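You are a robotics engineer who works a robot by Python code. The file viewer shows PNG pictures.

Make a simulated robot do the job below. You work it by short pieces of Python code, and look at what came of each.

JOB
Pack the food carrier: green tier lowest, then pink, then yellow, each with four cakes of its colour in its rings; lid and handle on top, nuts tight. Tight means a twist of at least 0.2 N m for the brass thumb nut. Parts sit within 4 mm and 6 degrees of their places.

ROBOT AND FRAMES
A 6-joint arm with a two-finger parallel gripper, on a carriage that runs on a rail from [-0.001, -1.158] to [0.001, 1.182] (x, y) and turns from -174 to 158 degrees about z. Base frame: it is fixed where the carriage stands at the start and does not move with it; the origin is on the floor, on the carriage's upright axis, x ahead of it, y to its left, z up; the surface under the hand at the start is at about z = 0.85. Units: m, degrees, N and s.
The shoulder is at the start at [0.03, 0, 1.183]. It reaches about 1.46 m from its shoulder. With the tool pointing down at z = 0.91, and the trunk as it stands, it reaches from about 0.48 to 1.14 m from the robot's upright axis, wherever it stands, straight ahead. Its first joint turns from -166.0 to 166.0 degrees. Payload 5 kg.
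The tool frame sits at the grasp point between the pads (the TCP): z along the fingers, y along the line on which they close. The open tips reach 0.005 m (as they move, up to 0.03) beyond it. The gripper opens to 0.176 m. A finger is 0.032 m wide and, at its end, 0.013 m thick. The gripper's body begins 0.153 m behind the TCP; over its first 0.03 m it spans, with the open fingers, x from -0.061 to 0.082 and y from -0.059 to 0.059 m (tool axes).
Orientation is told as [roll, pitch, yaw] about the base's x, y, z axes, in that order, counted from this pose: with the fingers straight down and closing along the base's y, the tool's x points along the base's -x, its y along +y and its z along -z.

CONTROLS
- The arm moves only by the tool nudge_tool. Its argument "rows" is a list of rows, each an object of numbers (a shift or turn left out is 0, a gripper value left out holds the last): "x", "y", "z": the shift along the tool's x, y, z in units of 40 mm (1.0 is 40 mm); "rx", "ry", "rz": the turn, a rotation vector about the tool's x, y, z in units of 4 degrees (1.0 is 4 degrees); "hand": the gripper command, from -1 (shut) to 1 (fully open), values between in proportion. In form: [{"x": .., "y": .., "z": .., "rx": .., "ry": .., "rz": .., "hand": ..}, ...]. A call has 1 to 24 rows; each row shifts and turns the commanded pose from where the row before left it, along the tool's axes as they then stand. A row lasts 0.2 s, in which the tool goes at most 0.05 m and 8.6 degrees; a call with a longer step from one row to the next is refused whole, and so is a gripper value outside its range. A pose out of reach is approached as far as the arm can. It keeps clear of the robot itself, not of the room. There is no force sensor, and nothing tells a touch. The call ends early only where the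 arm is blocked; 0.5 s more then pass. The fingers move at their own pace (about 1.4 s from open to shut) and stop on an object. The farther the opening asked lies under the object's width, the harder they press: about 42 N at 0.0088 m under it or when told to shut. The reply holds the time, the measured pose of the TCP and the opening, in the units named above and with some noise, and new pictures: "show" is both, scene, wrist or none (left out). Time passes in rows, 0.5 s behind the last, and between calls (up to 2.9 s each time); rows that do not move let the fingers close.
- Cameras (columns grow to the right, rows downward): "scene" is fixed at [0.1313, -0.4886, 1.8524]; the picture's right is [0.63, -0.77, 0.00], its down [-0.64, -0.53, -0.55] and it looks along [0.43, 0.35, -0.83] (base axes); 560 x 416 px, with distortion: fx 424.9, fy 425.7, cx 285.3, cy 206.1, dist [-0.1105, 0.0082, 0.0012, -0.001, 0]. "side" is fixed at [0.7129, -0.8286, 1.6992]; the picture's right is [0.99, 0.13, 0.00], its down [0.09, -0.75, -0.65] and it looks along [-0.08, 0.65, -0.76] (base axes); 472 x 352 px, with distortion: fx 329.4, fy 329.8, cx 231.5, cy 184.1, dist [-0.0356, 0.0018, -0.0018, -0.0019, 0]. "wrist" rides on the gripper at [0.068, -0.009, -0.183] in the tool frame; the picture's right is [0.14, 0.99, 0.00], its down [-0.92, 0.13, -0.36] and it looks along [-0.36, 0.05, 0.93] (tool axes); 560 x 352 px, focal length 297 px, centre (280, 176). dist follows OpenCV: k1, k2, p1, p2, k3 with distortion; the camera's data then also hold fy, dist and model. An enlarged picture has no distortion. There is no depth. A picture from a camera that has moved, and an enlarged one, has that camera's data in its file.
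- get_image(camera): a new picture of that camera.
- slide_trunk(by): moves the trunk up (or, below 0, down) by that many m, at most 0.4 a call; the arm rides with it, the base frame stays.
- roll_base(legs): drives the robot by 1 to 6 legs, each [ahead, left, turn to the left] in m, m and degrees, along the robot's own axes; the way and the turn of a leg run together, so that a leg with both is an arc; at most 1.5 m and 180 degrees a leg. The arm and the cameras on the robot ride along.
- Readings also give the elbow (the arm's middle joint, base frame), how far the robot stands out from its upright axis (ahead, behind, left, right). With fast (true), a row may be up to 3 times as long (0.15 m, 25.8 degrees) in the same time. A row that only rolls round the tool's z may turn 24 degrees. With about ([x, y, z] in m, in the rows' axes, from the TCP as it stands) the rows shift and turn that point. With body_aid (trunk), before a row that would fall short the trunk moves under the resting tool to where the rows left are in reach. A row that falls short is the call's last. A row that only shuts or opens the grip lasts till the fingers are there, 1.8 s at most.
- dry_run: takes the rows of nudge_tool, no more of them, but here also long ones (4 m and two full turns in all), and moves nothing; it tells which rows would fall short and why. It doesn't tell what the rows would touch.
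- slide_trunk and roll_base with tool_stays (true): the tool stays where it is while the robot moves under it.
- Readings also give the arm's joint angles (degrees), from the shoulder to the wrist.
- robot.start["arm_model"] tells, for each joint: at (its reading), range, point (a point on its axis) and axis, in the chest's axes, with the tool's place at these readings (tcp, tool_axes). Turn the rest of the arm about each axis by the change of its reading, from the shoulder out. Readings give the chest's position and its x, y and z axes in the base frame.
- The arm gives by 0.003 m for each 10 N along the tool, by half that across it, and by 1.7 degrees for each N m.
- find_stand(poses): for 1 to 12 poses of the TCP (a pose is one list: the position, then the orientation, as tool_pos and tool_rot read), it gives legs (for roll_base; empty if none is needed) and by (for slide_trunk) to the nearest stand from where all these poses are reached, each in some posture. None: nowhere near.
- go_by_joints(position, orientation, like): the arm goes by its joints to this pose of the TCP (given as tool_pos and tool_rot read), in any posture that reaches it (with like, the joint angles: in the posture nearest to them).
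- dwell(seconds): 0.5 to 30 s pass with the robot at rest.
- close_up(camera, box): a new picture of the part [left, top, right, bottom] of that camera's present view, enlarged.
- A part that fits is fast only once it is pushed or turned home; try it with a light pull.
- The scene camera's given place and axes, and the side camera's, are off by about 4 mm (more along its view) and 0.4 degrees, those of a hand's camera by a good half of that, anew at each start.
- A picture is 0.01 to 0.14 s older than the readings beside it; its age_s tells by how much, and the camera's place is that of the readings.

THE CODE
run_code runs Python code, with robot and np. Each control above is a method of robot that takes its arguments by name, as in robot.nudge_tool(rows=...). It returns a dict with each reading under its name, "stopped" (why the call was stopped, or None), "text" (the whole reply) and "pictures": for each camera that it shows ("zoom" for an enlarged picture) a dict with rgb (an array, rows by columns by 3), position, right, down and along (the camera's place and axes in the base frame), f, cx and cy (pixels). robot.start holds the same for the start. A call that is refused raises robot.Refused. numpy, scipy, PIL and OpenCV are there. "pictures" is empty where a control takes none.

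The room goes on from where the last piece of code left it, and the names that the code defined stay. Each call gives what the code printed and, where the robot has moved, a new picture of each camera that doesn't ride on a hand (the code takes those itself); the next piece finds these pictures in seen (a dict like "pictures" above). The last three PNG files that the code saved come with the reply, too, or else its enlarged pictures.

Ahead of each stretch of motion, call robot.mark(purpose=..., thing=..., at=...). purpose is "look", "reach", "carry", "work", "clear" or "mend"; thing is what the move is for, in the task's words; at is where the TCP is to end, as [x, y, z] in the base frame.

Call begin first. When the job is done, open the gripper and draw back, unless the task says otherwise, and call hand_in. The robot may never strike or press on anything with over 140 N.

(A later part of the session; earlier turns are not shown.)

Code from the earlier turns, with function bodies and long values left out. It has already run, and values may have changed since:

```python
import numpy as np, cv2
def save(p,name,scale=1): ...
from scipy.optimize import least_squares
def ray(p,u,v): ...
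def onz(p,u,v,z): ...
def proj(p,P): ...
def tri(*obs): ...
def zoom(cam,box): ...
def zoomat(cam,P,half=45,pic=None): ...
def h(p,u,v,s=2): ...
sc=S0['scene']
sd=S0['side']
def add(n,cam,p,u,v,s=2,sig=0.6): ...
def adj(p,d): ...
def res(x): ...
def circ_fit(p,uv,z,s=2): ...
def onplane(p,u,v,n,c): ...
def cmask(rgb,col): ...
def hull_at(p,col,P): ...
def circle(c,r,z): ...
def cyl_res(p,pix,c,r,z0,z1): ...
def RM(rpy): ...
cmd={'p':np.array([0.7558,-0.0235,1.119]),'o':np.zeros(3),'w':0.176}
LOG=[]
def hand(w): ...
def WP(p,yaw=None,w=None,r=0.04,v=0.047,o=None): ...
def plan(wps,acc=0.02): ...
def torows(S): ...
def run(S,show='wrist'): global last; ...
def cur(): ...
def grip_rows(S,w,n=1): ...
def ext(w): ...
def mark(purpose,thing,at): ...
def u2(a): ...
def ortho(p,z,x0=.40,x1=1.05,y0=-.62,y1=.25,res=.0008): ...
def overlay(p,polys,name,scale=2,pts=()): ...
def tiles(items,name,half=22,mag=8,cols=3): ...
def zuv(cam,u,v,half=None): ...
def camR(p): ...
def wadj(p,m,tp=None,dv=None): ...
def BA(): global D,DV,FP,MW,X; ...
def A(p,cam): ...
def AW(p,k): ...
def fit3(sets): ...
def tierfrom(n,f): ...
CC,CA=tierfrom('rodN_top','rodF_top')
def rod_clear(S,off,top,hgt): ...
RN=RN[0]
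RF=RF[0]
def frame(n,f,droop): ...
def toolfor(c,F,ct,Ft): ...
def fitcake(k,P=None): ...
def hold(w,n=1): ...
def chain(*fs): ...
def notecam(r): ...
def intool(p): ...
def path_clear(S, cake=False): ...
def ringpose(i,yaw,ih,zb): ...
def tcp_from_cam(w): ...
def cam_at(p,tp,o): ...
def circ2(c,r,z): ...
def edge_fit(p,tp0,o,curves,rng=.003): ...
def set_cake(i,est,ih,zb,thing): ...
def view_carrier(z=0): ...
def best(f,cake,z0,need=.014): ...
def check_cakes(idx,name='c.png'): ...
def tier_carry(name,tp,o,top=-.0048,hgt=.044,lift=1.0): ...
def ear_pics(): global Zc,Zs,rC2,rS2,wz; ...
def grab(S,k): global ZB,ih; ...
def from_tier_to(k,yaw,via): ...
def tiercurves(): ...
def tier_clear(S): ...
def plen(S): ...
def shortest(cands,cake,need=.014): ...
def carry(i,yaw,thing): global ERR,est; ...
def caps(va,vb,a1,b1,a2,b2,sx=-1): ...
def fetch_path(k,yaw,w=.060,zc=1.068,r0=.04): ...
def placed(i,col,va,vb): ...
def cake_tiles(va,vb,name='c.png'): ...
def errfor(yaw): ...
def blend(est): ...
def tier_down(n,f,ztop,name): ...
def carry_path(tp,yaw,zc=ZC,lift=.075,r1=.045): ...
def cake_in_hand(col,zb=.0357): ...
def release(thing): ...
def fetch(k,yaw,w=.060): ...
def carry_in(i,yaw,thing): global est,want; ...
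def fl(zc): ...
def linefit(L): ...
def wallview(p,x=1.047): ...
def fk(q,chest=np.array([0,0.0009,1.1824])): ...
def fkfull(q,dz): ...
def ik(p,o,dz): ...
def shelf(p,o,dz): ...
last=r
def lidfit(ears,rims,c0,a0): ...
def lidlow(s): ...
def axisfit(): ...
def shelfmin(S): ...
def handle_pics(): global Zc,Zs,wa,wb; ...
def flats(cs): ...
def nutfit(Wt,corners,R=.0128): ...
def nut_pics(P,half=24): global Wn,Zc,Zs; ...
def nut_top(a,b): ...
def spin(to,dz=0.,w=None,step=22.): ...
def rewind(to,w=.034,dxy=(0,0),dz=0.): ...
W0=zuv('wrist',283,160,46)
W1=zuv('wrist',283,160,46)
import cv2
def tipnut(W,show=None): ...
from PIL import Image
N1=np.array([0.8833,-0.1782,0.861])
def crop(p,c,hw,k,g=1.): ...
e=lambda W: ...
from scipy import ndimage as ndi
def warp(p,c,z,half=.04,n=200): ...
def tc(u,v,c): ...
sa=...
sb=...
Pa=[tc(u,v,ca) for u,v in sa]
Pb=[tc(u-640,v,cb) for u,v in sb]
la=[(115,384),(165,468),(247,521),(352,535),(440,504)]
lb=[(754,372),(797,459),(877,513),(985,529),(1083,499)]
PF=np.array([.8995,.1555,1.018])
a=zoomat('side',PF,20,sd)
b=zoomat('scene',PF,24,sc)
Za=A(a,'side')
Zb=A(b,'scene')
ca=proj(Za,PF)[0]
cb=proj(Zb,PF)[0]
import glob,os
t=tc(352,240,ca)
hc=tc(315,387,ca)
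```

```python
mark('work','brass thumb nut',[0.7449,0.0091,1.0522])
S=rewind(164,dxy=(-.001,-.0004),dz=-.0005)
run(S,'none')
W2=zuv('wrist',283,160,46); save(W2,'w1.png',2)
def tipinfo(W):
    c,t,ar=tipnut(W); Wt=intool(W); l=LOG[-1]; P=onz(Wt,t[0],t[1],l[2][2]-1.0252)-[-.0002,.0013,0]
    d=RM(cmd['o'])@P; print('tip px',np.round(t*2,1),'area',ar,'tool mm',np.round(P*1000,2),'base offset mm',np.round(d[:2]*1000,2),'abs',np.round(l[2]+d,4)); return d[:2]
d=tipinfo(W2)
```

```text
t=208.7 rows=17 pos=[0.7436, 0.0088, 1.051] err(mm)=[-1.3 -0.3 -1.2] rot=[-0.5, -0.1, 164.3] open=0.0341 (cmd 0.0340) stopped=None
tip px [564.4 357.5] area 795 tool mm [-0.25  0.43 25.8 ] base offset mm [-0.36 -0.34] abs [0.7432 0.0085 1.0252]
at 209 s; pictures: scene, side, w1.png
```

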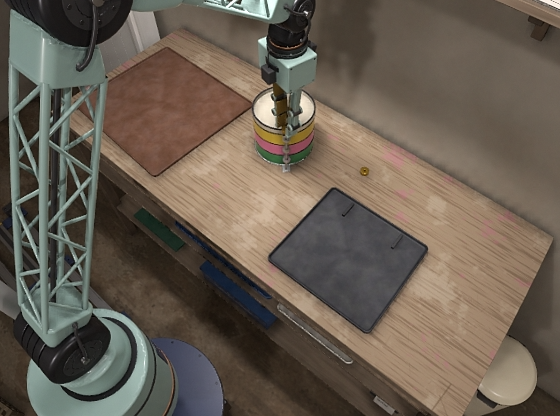

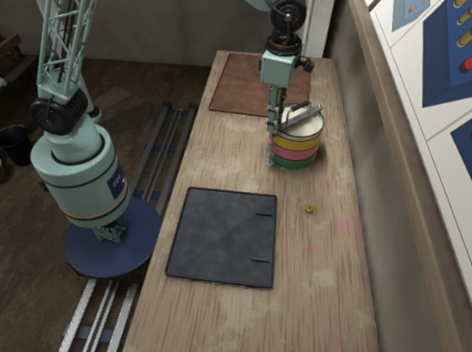

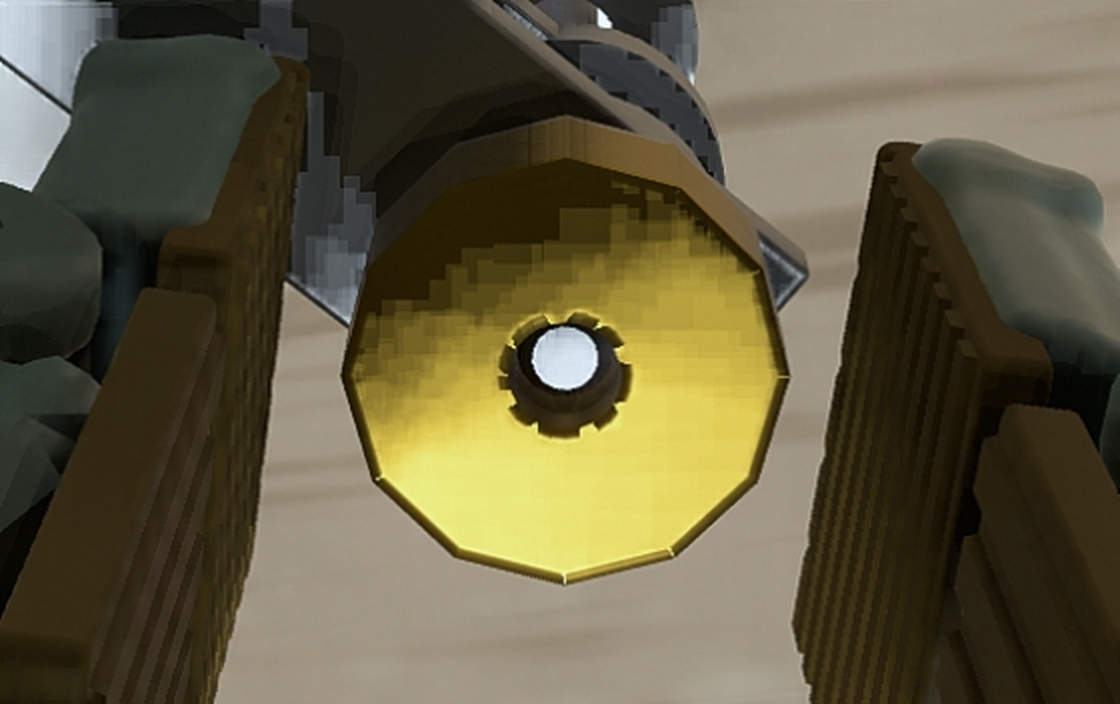

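```python
def nutmodel(x,R=.01327):
    an=np.radians(x[3])+np.arange(13)*np.pi/6
    return np.c_[x[0]+R*np.cos(an),x[1]+R*np.sin(an),np.full(13,x[2])]
def cornerfit(W,cs,R=.01327):
    Wt=intool(W); cs=np.array(cs,float)
    def f(x):
        uv=proj(Wt,nutmodel(x,R)[:12])*2+.5
        D=cs[:,None]-uv[None]; k=np.linalg.norm(D,axis=2).argmin(1); return D[np.arange(len(cs)),k].ravel()
    c,t,_=tipnut(W); P=onz(Wt,t[0],t[1],.024)
    best=min((least_squares(f,[P[0],P[1],.021,a],x_scale=[.001,.001,.001,3]) for a in (0,10,20)),key=lambda s:s.cost)
    x=best.x; o,dd=ray(Wt,t[0],t[1]); s=np.dot(x[:2]-o[:2],dd[:2])/np.dot(dd[:2],dd[:2]); T=o+s*dd
    print('nut tool mm',np.round(x[:3]*1000,2),'ang',round(x[3]%30,1),'rms',round(best.fun.std(),2),'tip depth',round((T[2]-x[2])*1000,2),'lateral',np.round((T[:2]-x[:2])*1000,2)); return x
x0=cornerfit(W0,[(531,586),(645,580),(739,523),(792,428),(788,319),(728,220),(625,171),(428,540),(364,450),(358,341)])
x1=cornerfit(W1,[(547,607),(657,583),(738,513),(437,574),(360,495),(565,184)])
x2=cornerfit(W2,[(565,584),(674,556),(757,485),(790,377),(759,271),(681,186),(567,157),(342,375),(375,482),(456,557)])
```

```text
nut tool mm [-0.12  2.29 20.16] ang 3.9 rms 1.27 tip depth 4.34 lateral [-0.01 -0.05]
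nut tool mm [-1.42  1.24 20.51] ang 24.6 rms 1.18 tip depth 3.29 lateral [-0.   -0.03]
nut tool mm [ 0.39  1.6  19.76] ang 22.2 rms 1.49 tip depth 3.46 lateral [-0.   -0.02]
at 209 s; pictures: none, as the robot has not moved
```

```python
PN=np.array([.7435,.0087,1.022])
a=zoomat('side',PN,20,sd); b=zoomat('scene',PN,24,sc)
Za=A(a,'side');Zb=A(b,'scene')
ca=proj(Za,PN)[0];cb=proj(Zb,PN)[0]; print(ca,cb)
Image.fromarray(np.hstack([crop(a,ca,106,3,.7),crop(b,cb,106,3,.7)])).save('a.png')
```

```text
[225.7382 194.2366] [271.7514 200.4419]
at 209 s; pictures: a.png
```

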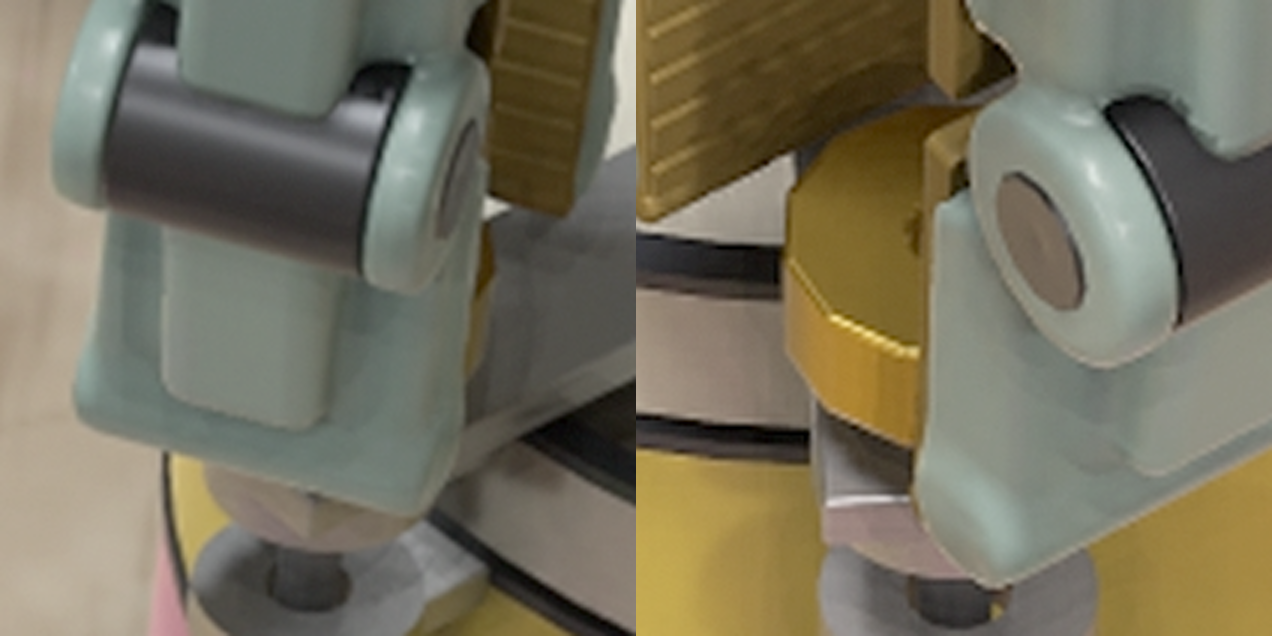

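```python
tc3=lambda u,v,c:(c[0].astype(int)-106+(u+.5)/3-.5, c[1].astype(int)-106+(v+.5)/3-.5)
ax=np.array([np.cos(np.radians(CA)),np.sin(np.radians(CA))]); nx=np.array([-ax[1],ax[0]])
E=[onz(Zb,*tc3(u-636,v,cb),1.012) for u,v in [(826,501),(910,496)]]
print('bar end',np.round(E,4),[round((e[:2]-PN[:2])@ax*1000,2) for e in E],[round((e[:2]-PN[:2])@nx*1000,2) for e in E])
cs=[(786,261),(828,317),(895,353),(790,195),(832,138),(900,106)]
for z in [1.027,1.029,1.031,1.033]:
    Q=np.array([onz(Zb,*tc3(u-636,v,cb),z) for u,v in cs]); so=least_squares(lambda x:(np.linalg.norm(Q[:,:2]-x,axis=1)-.01327)*1000,PN[:2],x_scale=.001)
    print(z,np.round(so.x,4),round(so.fun.std(),2),'end of bar from the axis',round((E[0][:2]-so.x)@ax*1000,2),round((E[0][:2]-so.x)@nx*1000,2))
a2=zoomat('side',PF,20,sd); Z2=A(a2,'side'); c2=proj(Z2,PF)[0]
K=onz(Z2,*tc(528,403,c2),1.012); Hh=onz(Z2,*tc(315,387,c2),1.012); print('far corner from hole',np.round([(K-Hh)[:2]@ax*1000,(K-Hh)[:2]@nx*1000],2))
```

```text
bar end [[0.7299 0.0106 1.012 ]
 [0.7344 0.0059 1.012 ]] [np.float64(-8.59), np.float64(-8.54)] [np.float64(10.74), np.float64(4.28)]
1.027 [0.7469 0.0118] 0.19 end of bar from the axis -13.21 10.81
1.029 [0.7454 0.0106] 0.18 end of bar from the axis -11.29 10.7
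1.031 [0.744  0.0093] 0.17 end of bar from the axis -9.37 10.59
1.033 [0.7425 0.0081] 0.16 end of bar from the axis -7.44 10.47
far corner from hole [ 11.47 -10.84]
at 209 s; pictures: 451_zoom.png
```

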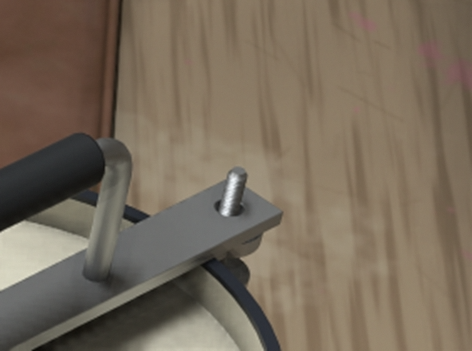

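```python
mark('work','brass thumb nut',[0.7449,0.0091,1.0517])
S=chain(lambda:hold(.0235),lambda:spin(-163,dz=-.0005))
run(S,'none')
W3=zuv('wrist',283,160,46); save(W3,'w1.png',2); d=tipinfo(W3)
```

```text
t=213.4 rows=18 pos=[0.7442, 0.0104, 1.0501] err(mm)=[-0.7  1.3 -1.6] rot=[-0.4, -0.6, -163.4] open=0.0252 (cmd 0.0235) stopped=None
tip px [559. 351.] area 769 tool mm [ 0.41 -0.01 24.9 ] base offset mm [0.39 0.13] abs [0.7446 0.0105 1.0252]
at 213 s; pictures: scene, side, w1.png
```

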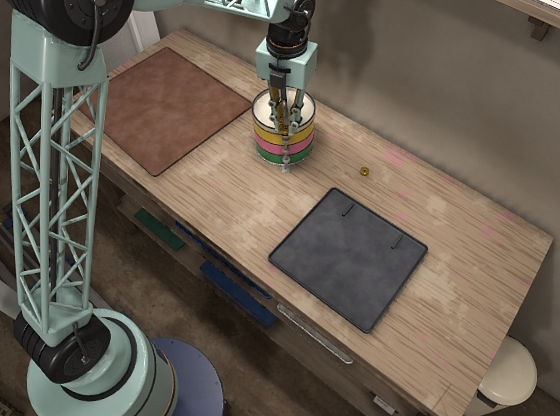

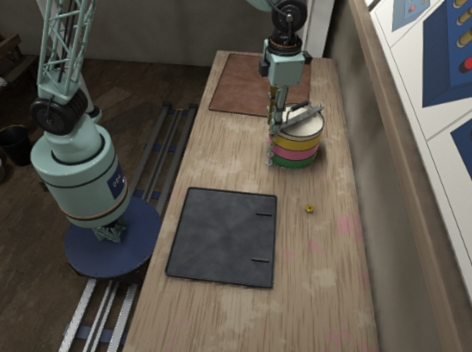

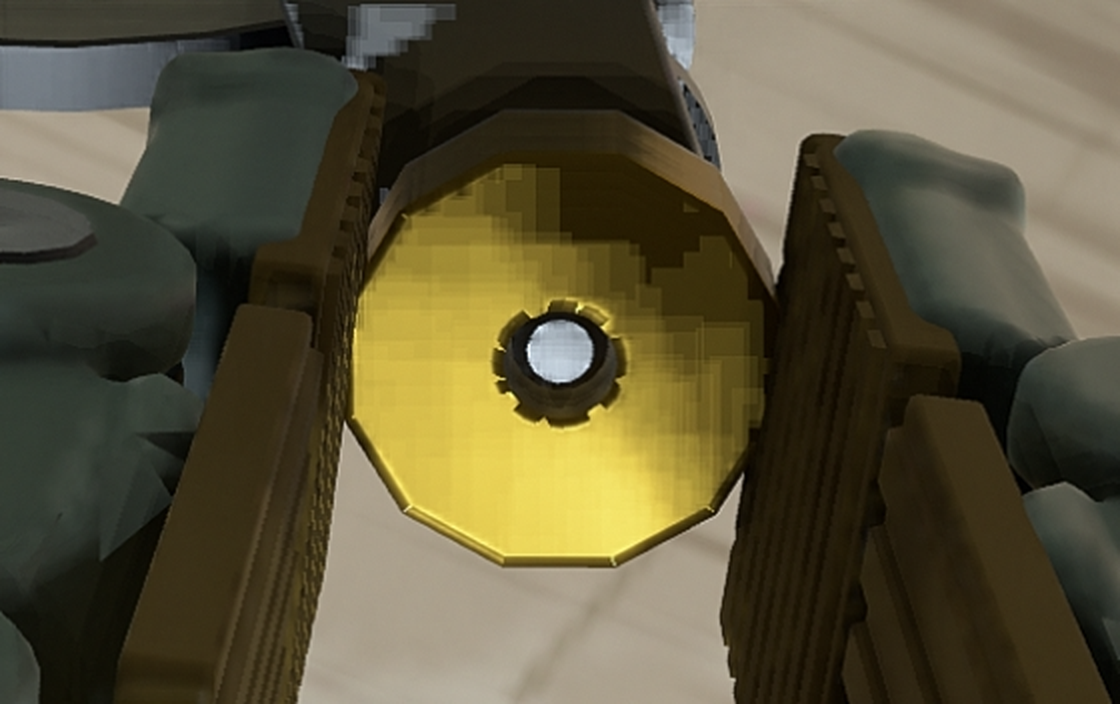

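```python
x3=cornerfit(W3,[(503,568),(617,567),(715,513),(404,513),(350,418),(402,212),(621,151)])
def polar(W,x,r0=.0028,r1=.0048):
    Wt=intool(W); an=np.radians(np.arange(360)); rr=np.linspace(r0,r1,40); AN,RR=np.meshgrid(an,rr)
    P=np.c_[x[0]+(RR*np.cos(AN)).ravel(),x[1]+(RR*np.sin(AN)).ravel(),np.full(AN.size,x[2])]; uv=proj(Wt,P).astype(np.float32)
    return cv2.remap(W['rgb'],uv[:,0].reshape(AN.shape),uv[:,1].reshape(AN.shape),cv2.INTER_CUBIC)
im=np.vstack([polar(W,x) for W,x in [(W0,x0),(W1,x1),(W2,x2),(W3,x3)]])
im=cv2.resize(im,None,fx=3,fy=3,interpolation=cv2.INTER_CUBIC)
for k in range(0,360,30): cv2.line(im,(k*3,0),(k*3,8),(255,0,0),1)
Image.fromarray(im).save('a.png')
```

```text
nut tool mm [ 1.09  1.26 19.73] ang 7.2 rms 1.69 tip depth 2.49 lateral [-0.02 -0.11]
at 213 s; pictures: a.png
```

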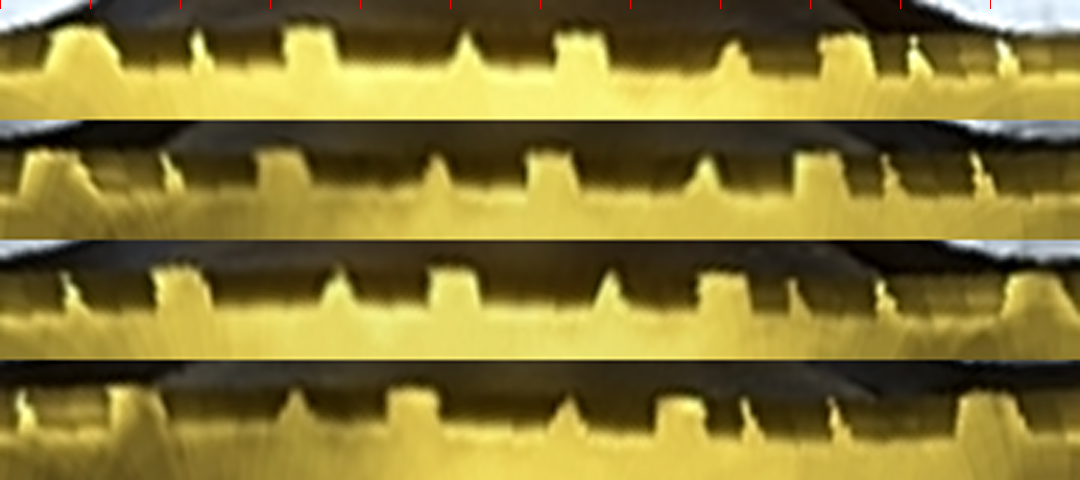

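```python
def pol1(W,x):
    p=polar(W,x,.0031,.0044).astype(float); p=p[...,0]+p[...,1]-1.2*p[...,2]
    base=ndi.gaussian_filter1d(p[-6:].mean(0),8,mode='wrap'); p=p/base[None]; return p-ndi.gaussian_filter1d(p,25,axis=1,mode='wrap')*0.5
REF=pol1(W2,x2); REF=REF-REF.mean()
def nutauto(W,z=None,ref=None,pr=True):
    ref=REF if ref is None else ref
    Wt=intool(W); c,t,ar=tipnut(W); z=z or .020
    P=onz(Wt,t[0],t[1],z+.0015); FR=np.conj(np.fft.rfft(ref,axis=1))
    def sc_(x):
        p=pol1(W,[x[0],x[1],z]); p=p-p.mean(); cc=np.fft.irfft((np.fft.rfft(p,axis=1)*FR).sum(0),360)/np.linalg.norm(p)/np.linalg.norm(ref); return cc
    best=max(((sc_([P[0]+dx,P[1]+dy]).max(),dx,dy) for dx in np.arange(-.0012,.0013,.0002) for dy in (-.0002,0,.0002)))
    from scipy.optimize import minimize
    so=minimize(lambda q:-sc_(P[:2]+q/1000).max(),np.array(best[1:])*1000,method='Nelder-Mead',options=dict(xatol=.005,fatol=1e-4,initial_simplex=np.array(best[1:])*1000+np.array([[0,0],[.1,0],[0,.1]])))
    xy=P[:2]+so.x/1000; cc=sc_(xy); k=cc.argmax(); y0,y1,y2=cc[k-1],cc[k],cc[(k+1)%360]; k=k+.5*(y0-y2)/(y0-2*y1+y2)
    o,dd=ray(Wt,t[0],t[1]); s=np.dot(xy-o[:2],dd[:2])/np.dot(dd[:2],dd[:2]); T=o+s*dd
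    if pr: print('nut xy tool mm',np.round(xy*1000,2),'angle in hand',round((k+180)%360-180,1),'corr',round(cc.max(),2),'tip depth',round((T[2]-z)*1000,2))
    return xy,(k+180)%360-180,(T[2]-z)*1000
for W in (W0,W1,W2,W3): nutauto(W)
mark('work','brass thumb nut',[0.7449,0.0091,1.0507])
run(chain(lambda:rewind(164,dz=-.0005),lambda:hold(.0235)),'none')
W4=zuv('wrist',283,160,46); nutauto(W4)
run(spin(-163,dz=-.0005),'none')
W5=zuv('wrist',283,160,46); save(W5,'w1.png',2); d=tipinfo(W5); nutauto(W5)
```

```text
nut xy tool mm [-0.13  2.25] angle in hand 42.0 corr 0.91 tip depth 4.48
nut xy tool mm [-1.31  1.19] angle in hand 32.7 corr 0.95 tip depth 3.46
nut xy tool mm [0.31 1.62] angle in hand -0.0 corr 1.0 tip depth 3.47
nut xy tool mm [0.95 1.19] angle in hand -14.7 corr 0.89 tip depth 2.6
t=218.7 rows=18 pos=[0.7461, 0.0097, 1.0498] err(mm)=[ 1.2  0.6 -1.4] rot=[-0.1, -0.2, 164.3] open=0.0267 (cmd 0.0235) stopped=None
nut xy tool mm [-1.62  1.25] angle in hand -47.0 corr 0.91 tip depth 2.55
t=223.0 rows=17 pos=[0.7443, 0.0107, 1.0499] err(mm)=[-0.6  1.6 -0.8] rot=[-0.4, -0.1, -163.3] open=0.025 (cmd 0.0235) stopped=None
tip px [556.5 374.8] area 794 tool mm [-1.05  0.04 24.7 ] base offset mm [-0.99 -0.35] abs [0.7433 0.0103 1.0252]
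nut xy tool mm [-0.25  1.18] angle in hand -59.5 corr 0.87 tip depth 1.66
at 223 s; pictures: scene, side, w1.png
```

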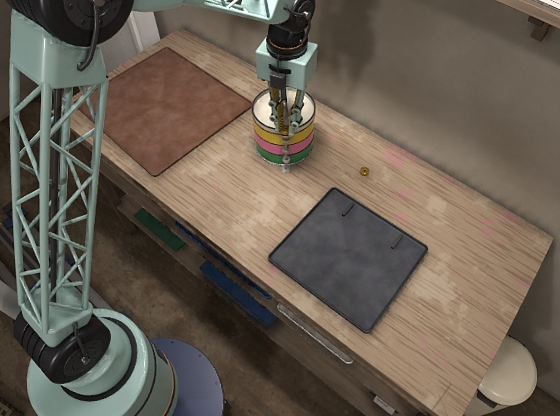

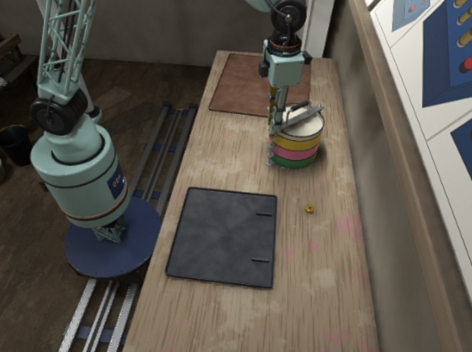

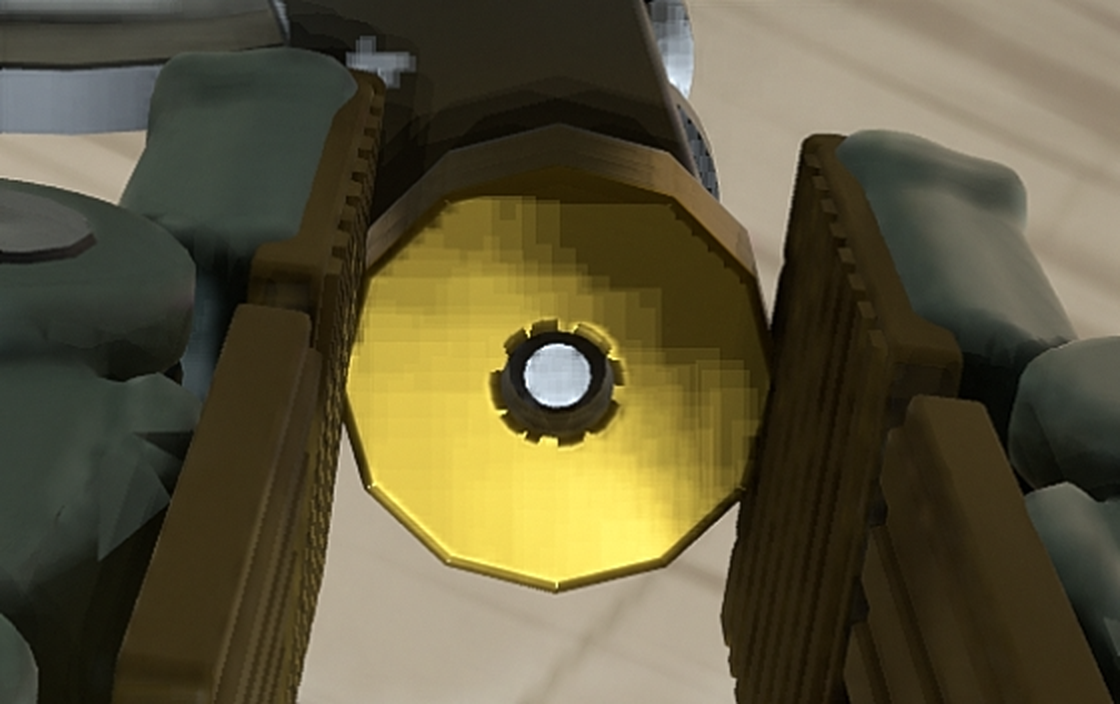

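```python
def barang():
    return zoomat('side',PF,20,sd)
def farrod(pr=True):
    a=zoomat('side',[.8995,.1555,1.018],20,sd); Z=A(a,'side'); g=a['rgb'].astype(np.float32).mean(2)
    global FT,FT0
    if 'FT' not in globals(): FT0=tc(352,240,proj(Z,[.8995,.1555,1.018])[0]); FT=g[160:225,205:285].copy()
    r=cv2.matchTemplate(g,FT,cv2.TM_CCOEFF_NORMED); _,mx,_,(u,v)=cv2.minMaxLoc(r)
    su=lambda a,b,c:.5*(a-c)/(a-2*b+c)
    du=su(r[v,u-1],r[v,u],r[v,u+1]) if 0<u<r.shape[1]-1 else 0; dv=su(r[v-1,u],r[v,u],r[v+1,u]) if 0<v<r.shape[0]-1 else 0
    P=onz(Z,FT0[0]+u+du-205,FT0[1]+v+dv-160,1.0252)
    if pr: print('far rod',np.round(P,4),'match',round(mx,2))
    return P,mx
farrod()
def look(): 
    global Wl
    Wl=zuv('wrist',283,160,46); return nutauto(Wl)
mark('work','brass thumb nut',[0.7449,0.0091,1.0497])
run(chain(lambda:rewind(164,dz=-.0005),lambda:hold(.0243)),'none')
_,a0,d0=look()
run(spin(0,dz=-.0005),'none')
_,a1,d1=look(); P,mx=farrod()
if abs((a1-a0+180)%360-180)<22 and mx>.9:
    run(spin(-163),'none'); _,a2,d2=look(); farrod()
save(Wl,'w1.png',2)
```

```text
far rod [0.9002 0.1559 1.0252] match 1.0
t=228.5 rows=18 pos=[0.7446, 0.0094, 1.0478] err(mm)=[-0.3  0.3 -2.4] rot=[-0.1, -0.2, 164.2] open=0.0269 (cmd 0.0243) stopped=None
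nut xy tool mm [-1.07  1.26] angle in hand -92.4 corr 0.86 tip depth 1.7
t=231.0 rows=9 pos=[0.7443, 0.0093, 1.048] err(mm)=[-0.6  0.2 -1.7] rot=[0.2, 0.2, -0.6] open=0.0252 (cmd 0.0243) stopped=None
nut xy tool mm [15.34  0.06] angle in hand -51.2 corr 0.27 tip depth 2.82
far rod [0.9002 0.1559 1.0252] match 1.0
at 231 s; pictures: scene, side, w1.png
```

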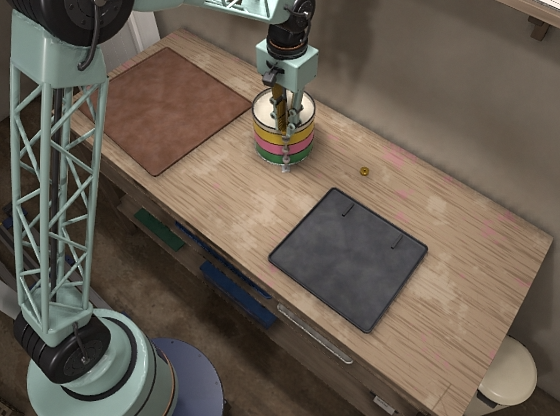

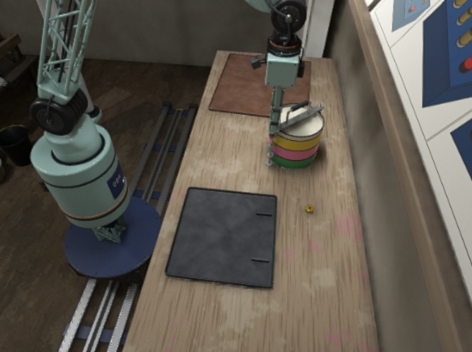

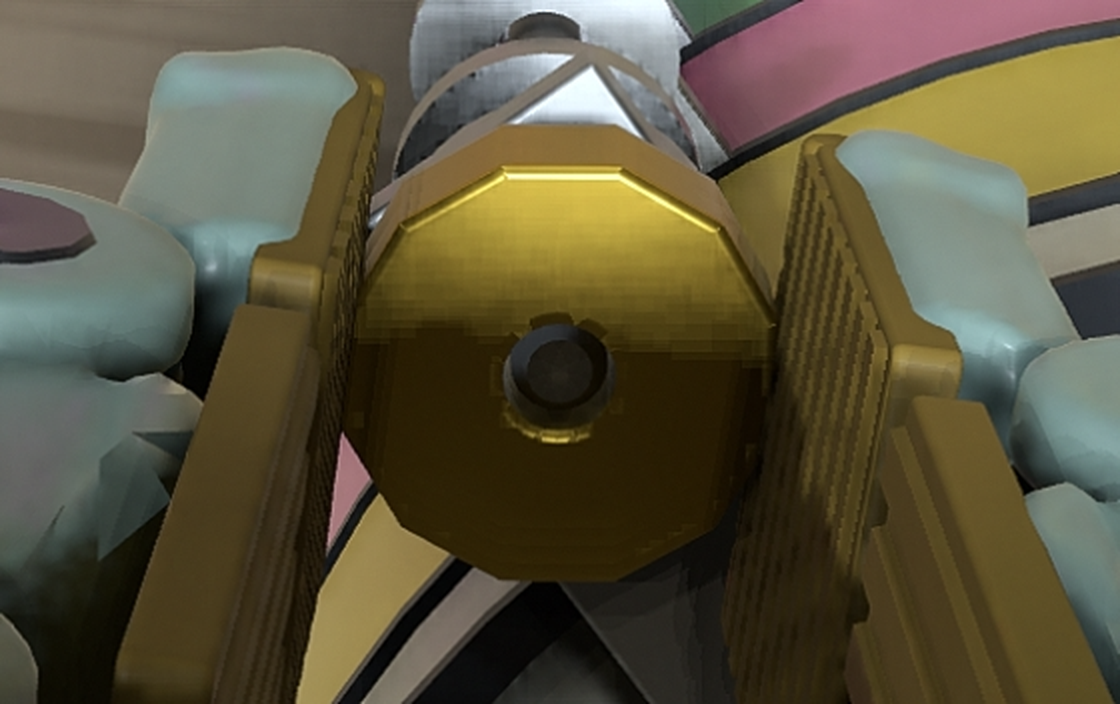

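```python
x6=cornerfit(Wl,[(503,166),(623,166),(720,229),(402,228),(497,581),(616,581),(712,527),(400,527)]) if False else None
def cfit(W,cs,R=.01327):
    Wt=intool(W); cs=np.array(cs,float)
    def f(x):
        uv=proj(Wt,nutmodel(x,R)[:12])*2+.5
        D=cs[:,None]-uv[None]; k=np.linalg.norm(D,axis=2).argmin(1); return D[np.arange(len(cs)),k].ravel()
    best=min((least_squares(f,[0,.0012,.020,a],x_scale=[.001,.001,.001,3]) for a in (0,10,20)),key=lambda s:s.cost)
    print(np.round(best.x[:3]*1000,2),round(best.x[3]%30,1),round(best.fun.std(),2)); return best.x
x6=cfit(Wl,[(503,166),(623,166),(720,229),(402,228),(497,581),(616,581),(712,527),(400,527)])
def pn(W,x):
    p=polar(W,x).astype(float).sum(2)+8; p=p/ndi.gaussian_filter1d(p[-8:].mean(0),5,mode='wrap')[None]; return (np.clip(p/1.5,0,1)*255).astype(np.uint8)
xy5,_,_=nutauto(W5)
im=np.vstack([pn(W2,x2),np.roll(pn(W2,x2),-105,1),pn(Wl,x6),np.roll(pn(W2,x2),-135,1)])
Image.fromarray(cv2.resize(im,None,fx=3,fy=3,interpolation=cv2.INTER_CUBIC)).save('a.png')
```

```text
[ 0.38  1.21 19.11] 7.6 2.03
nut xy tool mm [-0.25  1.18] angle in hand -59.5 corr 0.87 tip depth 1.66
at 231 s; pictures: a.png
```

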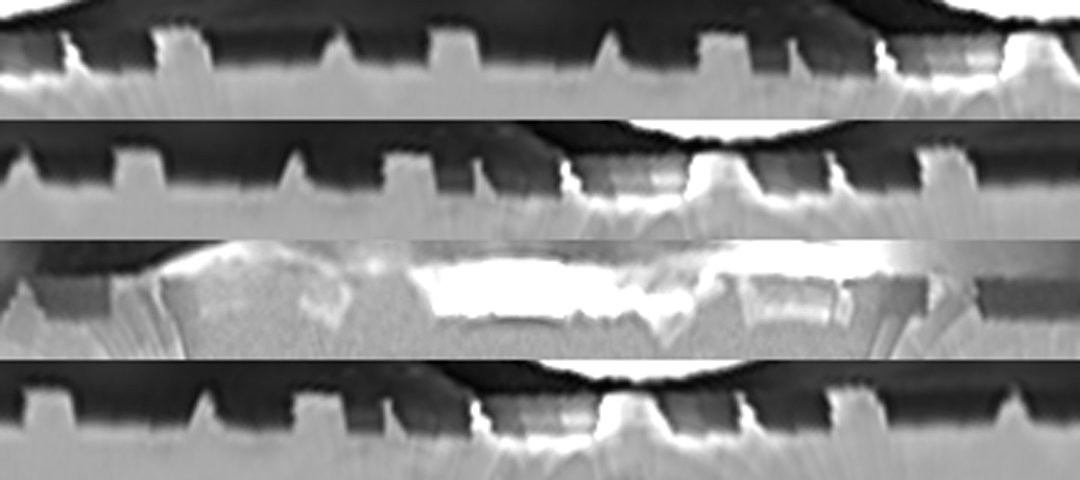

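```python
run(spin(-163),'none'); _,a2,d2=look(); farrod(); save(Wl,'w1.png',2); tipinfo(Wl)
```

```text
t=233.5 rows=9 pos=[0.7445, 0.0094, 1.0476] err(mm)=[-0.4  0.3 -2.1] rot=[-0.4, -0.3, -163.5] open=0.0252 (cmd 0.0243) stopped=None
nut xy tool mm [-0.31  1.13] angle in hand -104.6 corr 0.9 tip depth 0.61
far rod [0.9002 0.1559 1.0252] match 1.0
tip px [556.1 381.3] area 793 tool mm [-0.7  -0.04 22.4 ] base offset mm [-0.68 -0.17] abs [0.7438 0.0092 1.0252]
at 233 s; pictures: scene, side, w1.png
```

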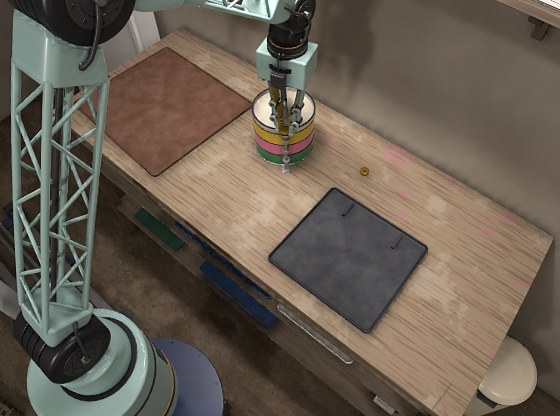

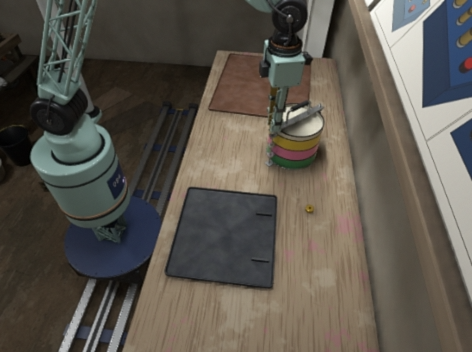

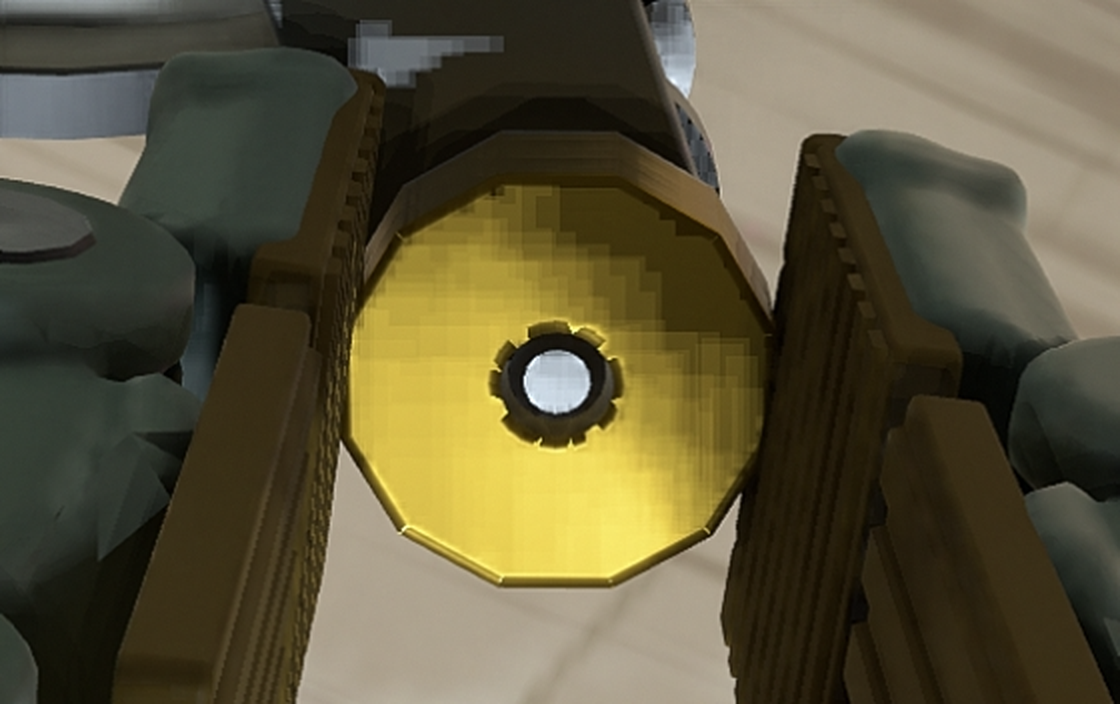

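```python
W7=Wl
def edgefit(W,z=.0195,pr=True):
    Wt=intool(W); L=np.log(W['rgb'].astype(np.float32)+12); L=ndi.gaussian_filter(L,(.7,.7,0))
    GX=np.stack([ndi.sobel(L[...,k],1) for k in range(3)],2); GY=np.stack([ndi.sobel(L[...,k],0) for k in range(3)],2)
    tt=np.linspace(.1,.9,9)[None,:,None]
    def score(x,y,a,z):
        C=proj(Wt,nutmodel([x,y,z,a])); M=(C[:-1]+C[1:])/2-C[:12].mean(0); T=C[1:]-C[:-1]; N=np.c_[T[:,1],-T[:,0]]/np.linalg.norm(T,axis=1)[:,None]
        wgt=np.clip((np.abs(M[:,1])/np.linalg.norm(M,axis=1)-.25)/.3,0,1)
        Q=(C[:-1,None]*(1-tt)+C[1:,None]*tt).astype(np.float32)
        gx=cv2.remap(GX,Q[...,0],Q[...,1],cv2.INTER_LINEAR); gy=cv2.remap(GY,Q[...,0],Q[...,1],cv2.INTER_LINEAR)
        g=np.sqrt(np.linalg.norm(gx*N[:,0,None,None]+gy*N[:,1,None,None],axis=2)); return (g.mean(1)*wgt).sum()/wgt.sum()
    B=max((score(x,.0012,a,z),x,a) for x in np.arange(-.003,.0031,.00015) for a in np.arange(0,30,1.5))
    from scipy.optimize import minimize
    x0=np.array([B[1]*1000,1.2,B[2],z*1000]); so=minimize(lambda q:-score(q[0]/1000,q[1]/1000,q[2],q[3]/1000),x0,method='Nelder-Mead',options=dict(initial_simplex=x0+np.vstack([np.zeros(4),np.diag([.1,.1,1,.5])]),xatol=.02,fatol=1e-4))
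    if pr: print('edge fit',np.round(so.x,2),'score',round(-so.fun,2))
    return so.x
for W in (W1,W3,W4,W5,W7): edgefit(W)
print('expect angles',[round((22.2+a)%30,1) for a in (32.7,-14.7,-47,-59.5,-104.6)])
```

```text
edge fit [-0.74  1.08 24.52 18.53] score 1.99
edge fit [ 1.45  1.06  7.52 18.64] score 2.0
edge fit [-1.01  1.09  5.14 18.21] score 2.12
edge fit [ 0.39  1.05 22.45 18.09] score 2.05
edge fit [ 0.2   1.08  7.28 18.37] score 1.99
expect angles [24.9, 7.5, 5.2, 22.7, 7.6]
at 233 s; pictures: none, as the robot has not moved
```

```python
def wlook():
    global Wl
    Wl=zuv('wrist',283,160,46); return edgefit(Wl)
def creep(targets,P0):
    a0=wlook()[2]
    for t in targets:
        run(spin(t),'none'); x=wlook(); P,mx=farrod(); da=(x[2]-a0+15)%30-15
        if abs(da)>2.5 or last['opening']>.0258 or np.linalg.norm(P-P0)>.001 or mx<.85:
            print('STOP at',t,'slip mod30',round(da,1)); return False
    return True
P0,_=farrod()
mark('work','brass thumb nut',[0.7449,0.0091,1.0497])
run(chain(lambda:rewind(152),lambda:hold(.0243)),'none')
ok=creep([107,62,17,-28,-73,-118,-163],P0)
save(Wl,'w1.png',2)
```

```text
far rod [0.9002 0.1559 1.0252] match 1.0
t=238.6 rows=17 pos=[0.7435, 0.0098, 1.0494] err(mm)=[-1.4  0.7 -0.3] rot=[-0.2, -0.1, 152.1] open=0.0252 (cmd 0.0243) stopped=None
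edge fit [-0.16  1.11 23.03 19.34] score 2.23
t=239.8 rows=4 pos=[0.743, 0.0095, 1.0493] err(mm)=[-1.9  0.4 -0.4] rot=[-0.2, -0.1, 106.7] open=0.0252 (cmd 0.0243) stopped=None
edge fit [-0.12  1.11 22.98 19.16] score 2.19
far rod [0.9002 0.1559 1.0252] match 1.0
t=241.0 rows=4 pos=[0.7434, 0.0098, 1.0479] err(mm)=[-1.5  0.7 -1.8] rot=[0.3, 0.2, 61.9] open=0.0252 (cmd 0.0243) stopped=None
edge fit [ 0.07  1.15 22.48 19.22] score 1.9
far rod [0.9002 0.1559 1.0252] match 0.99
t=242.1 rows=4 pos=[0.7439, 0.0101, 1.0476] err(mm)=[-1.   1.  -2.1] rot=[0.2, 0.2, 17.0] open=0.0252 (cmd 0.0243) stopped=None
edge fit [ 1.09  1.12 21.72 18.18] score 1.69
far rod [0.9002 0.1559 1.0252] match 0.99
t=243.3 rows=4 pos=[0.7438, 0.0097, 1.0475] err(mm)=[-1.1  0.6 -2.2] rot=[0.2, 0.3, -28.0] open=0.0252 (cmd 0.0243) stopped=None
edge fit [ 1.07  1.1  22.09 18.41] score 1.89
far rod [0.9002 0.156  1.0252] match 0.99
t=244.5 rows=4 pos=[0.7435, 0.0095, 1.0475] err(mm)=[-1.4  0.4 -2.2] rot=[0.1, 0.1, -73.0] open=0.0252 (cmd 0.0243) stopped=None
edge fit [ 1.1   1.07 21.71 18.58] score 2.11
far rod [0.9006 0.1578 1.0252] match 0.95
STOP at -73 slip mod30 -1.3
at 244 s; pictures: scene, side, w1.png
```

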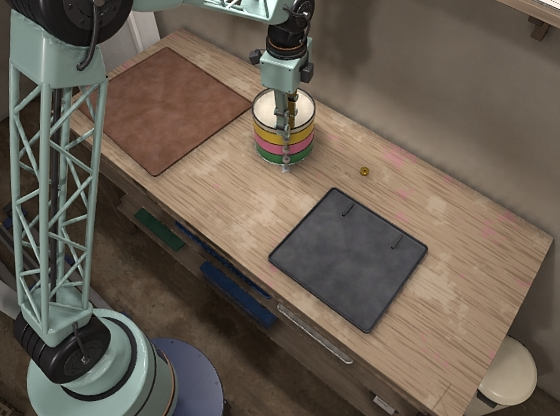

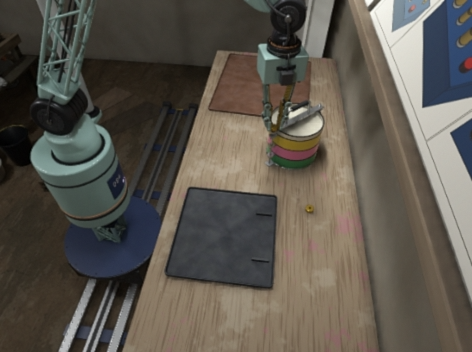

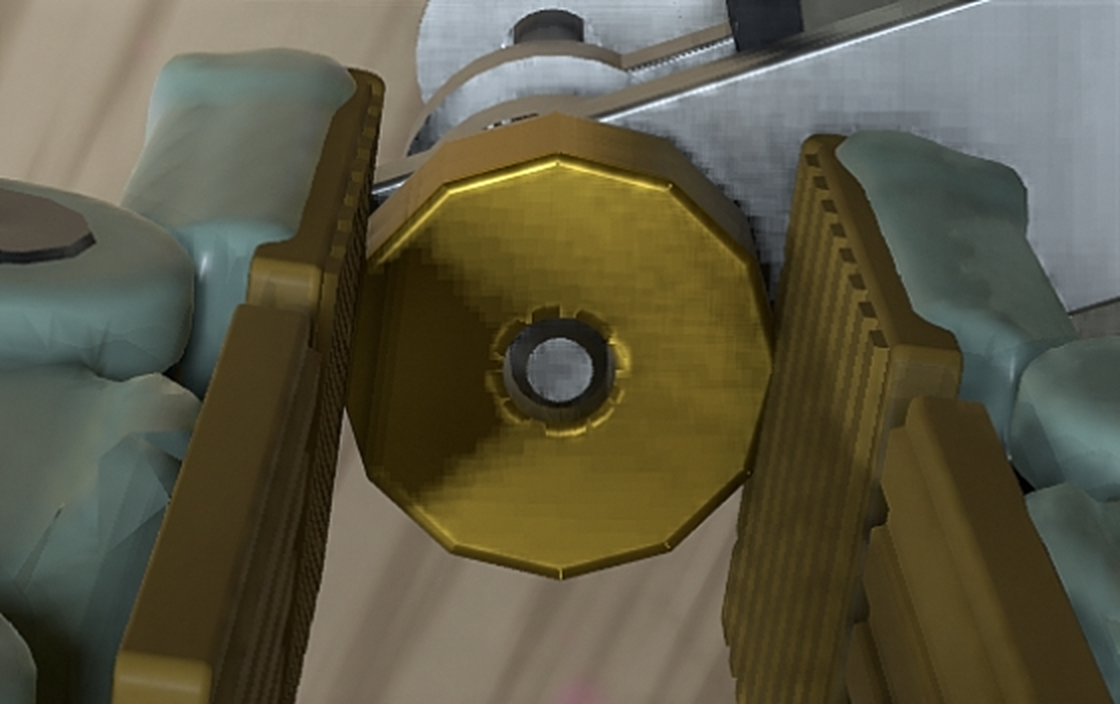

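```python
a=zoomat('side',[.8995,.1555,1.018],20,sd)
Image.fromarray(np.hstack([crop(a2,c2,106,3,.8),crop(a,c2,106,3,.8)])).save('a.png')
b=zoomat('side',[.82,.08,.97],60,sd); save(b,'b.png',2)
```

```text
Traceback (most recent call last):
  File "code122", line 2, in <module>
    Image.fromarray(np.hstack([crop(a2,c2,106,3,.8),crop(a,c2,106,3,.8)])).save('a.png')
                               ~~~~^^^^^^^^^^^^^^^^
  File "code105", line 5, in crop
    im=p['rgb']; x,y=int(c[0]),int(c[1]); t=im[max(0,y-hw):y+hw,max(0,x-hw):x+hw].astype(float)/255
       ~^^^^^^^
IndexError: invalid index to scalar variable.
at 244 s; pictures: 490_zoom.png
```

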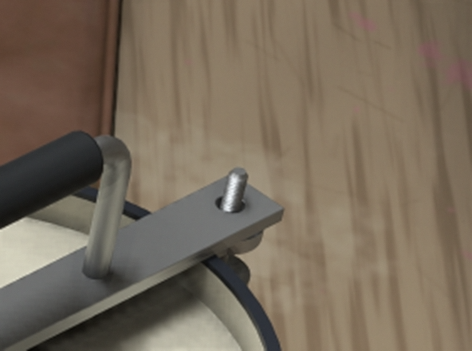

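```python
Image.fromarray(np.hstack([crop(Z2,c2,106,3,.8),crop(a,c2,106,3,.8)])).save('a.png')
b=zoomat('side',[.82,.08,.97],60,sd); save(b,'b.png',2)
```

```text
at 244 s; pictures: a.png, b.png
```

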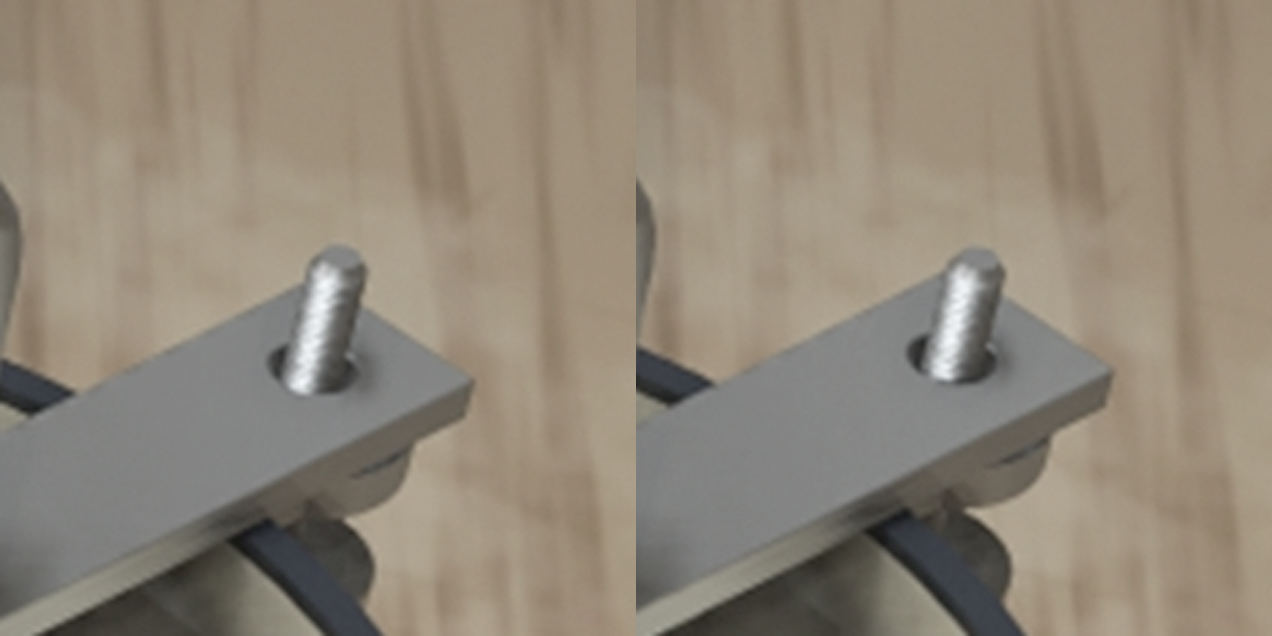

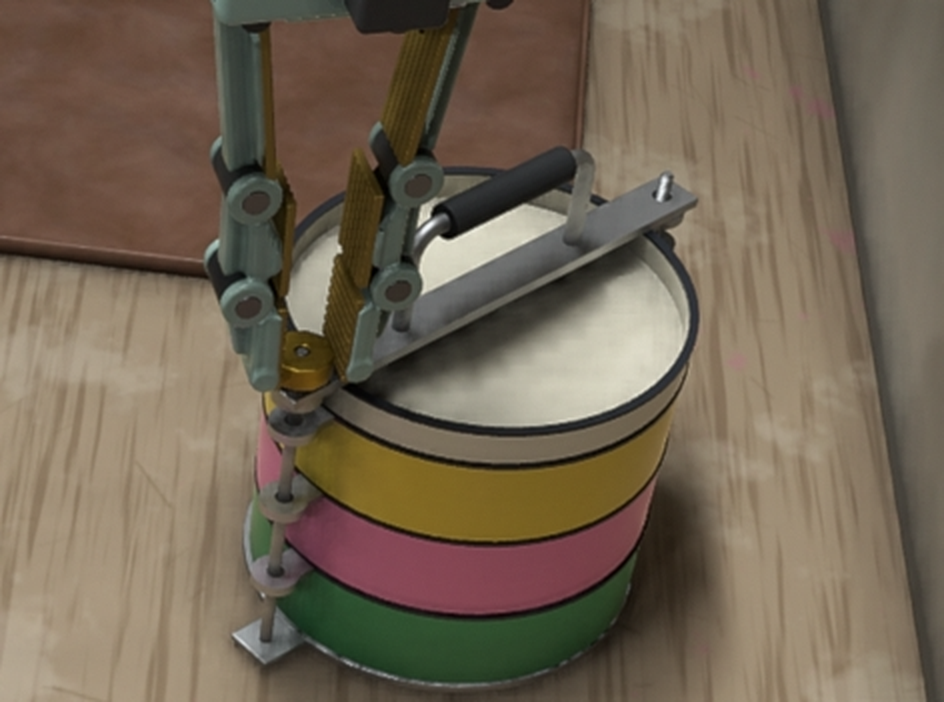

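```python
N1=np.array([0.8833,-0.1783,0.8661])
def go_nut1():
    return plan([WP([0.7469,0.0065,1.076],-73,.034,r=.02,v=.02),WP([0.815,-0.088,1.06],-45,.044,r=.07,v=.045),WP([N1[0],N1[1],.975],12,.044,r=.05,v=.045),WP([N1[0],N1[1],.915],19.5,.044,v=.025)])
S=chain(lambda:hold(.034),go_nut1)
print(len(S)); print(np.round(S,4)); print(shelfmin(S))
print(robot.dry_run(rows=torows(S)[:24])['text'])
```

```text
17
[[  0.7449   0.0091   1.0497   0.       0.     -73.       0.0243]
 [  0.7449   0.0091   1.0497   0.       0.     -73.       0.034 ]
 [  0.7462   0.0074   1.0627   0.       0.     -72.8801   0.034 ]
 [  0.7587  -0.0099   1.0732   0.       0.     -68.1429   0.0357]
 [  0.7771  -0.0354   1.0689   0.       0.     -60.5708   0.0384]
 [  0.7951  -0.0604   1.0642   0.       0.     -52.9752   0.041 ]
 [  0.8105  -0.0816   1.0576   0.       0.     -45.3796   0.0428]
 [  0.823   -0.0985   1.0488   0.       0.     -37.784    0.0438]
 [  0.8327  -0.1115   1.0379   0.       0.     -30.1885   0.044 ]
 [  0.8418  -0.1235   1.0266   0.       0.     -22.5929   0.044 ]
 [  0.851   -0.1355   1.0153   0.       0.     -14.9973   0.044 ]
 [  0.8601  -0.1476   1.0039   0.       0.      -7.4018   0.044 ]
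 [  0.8692  -0.1596   0.9926   0.       0.       0.1938   0.044 ]
 [  0.8775  -0.1706   0.9791   0.       0.       7.5334   0.044 ]
 [  0.882   -0.1766   0.9554   0.       0.      13.5915   0.044 ]
 [  0.8833  -0.1783   0.9283   0.       0.      17.8349   0.044 ]
 [  0.8833  -0.1783   0.915    0.       0.      19.5      0.044 ]]
[0.104 0.109]
every row is in reach
at 244 s; pictures: scene, side
```

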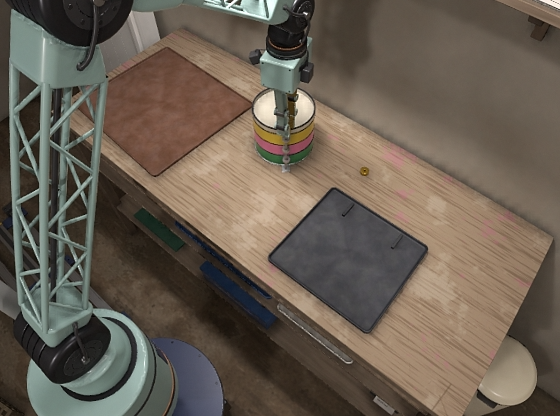

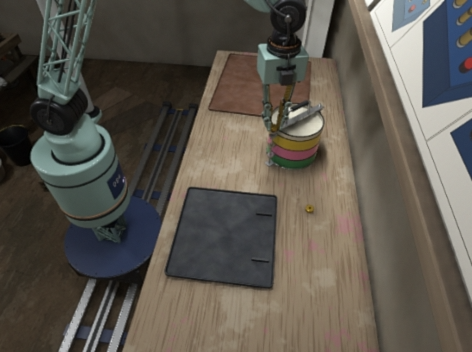

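```python
mark('clear','brass thumb nut',cmd['p'])
run(hold(.034),'none')
mark('reach','second brass thumb nut',[N1[0],N1[1],.8885])
run(go_nut1(),'none')
Wl=zuv('wrist',283,140,46); save(Wl,'w1.png',2)
PN=np.array([.7445,.0095,1.022])
a=zoomat('side',PN,20,sd); b=zoomat('scene',PN,24,sc); Za=A(a,'side');Zb=A(b,'scene'); ca=proj(Za,PN)[0];cb=proj(Zb,PN)[0]
a_=zoomat('side',PF,20,sd); b_=zoomat('scene',PF,24,sc); Zc_=A(a_,'side');Zd_=A(b_,'scene'); cc_=proj(Zc_,PF)[0];cd_=proj(Zd_,PF)[0]
Image.fromarray(np.hstack([crop(a,ca,80,4,.8),crop(b,cb,80,4,.8)])).save('a.png')
Image.fromarray(np.hstack([crop(a_,cc_,80,4,.8),crop(b_,cd_,80,4,.8)])).save('b.png')
```

```text
t=245.0 rows=1 pos=[0.7441, 0.0102, 1.0503] err(mm)=[-0.8  1.1  0.6] rot=[0.1, 0.1, -73.0] open=0.0339 (cmd 0.0340) stopped=None
t=248.5 rows=15 pos=[0.8838, -0.1749, 0.9134] err(mm)=[ 0.5  3.4 -1.6] rot=[0.4, -0.2, 19.6] open=0.0441 (cmd 0.0440) stopped=None
at 248 s; pictures: scene, side, w1.png, a.png, b.png
```

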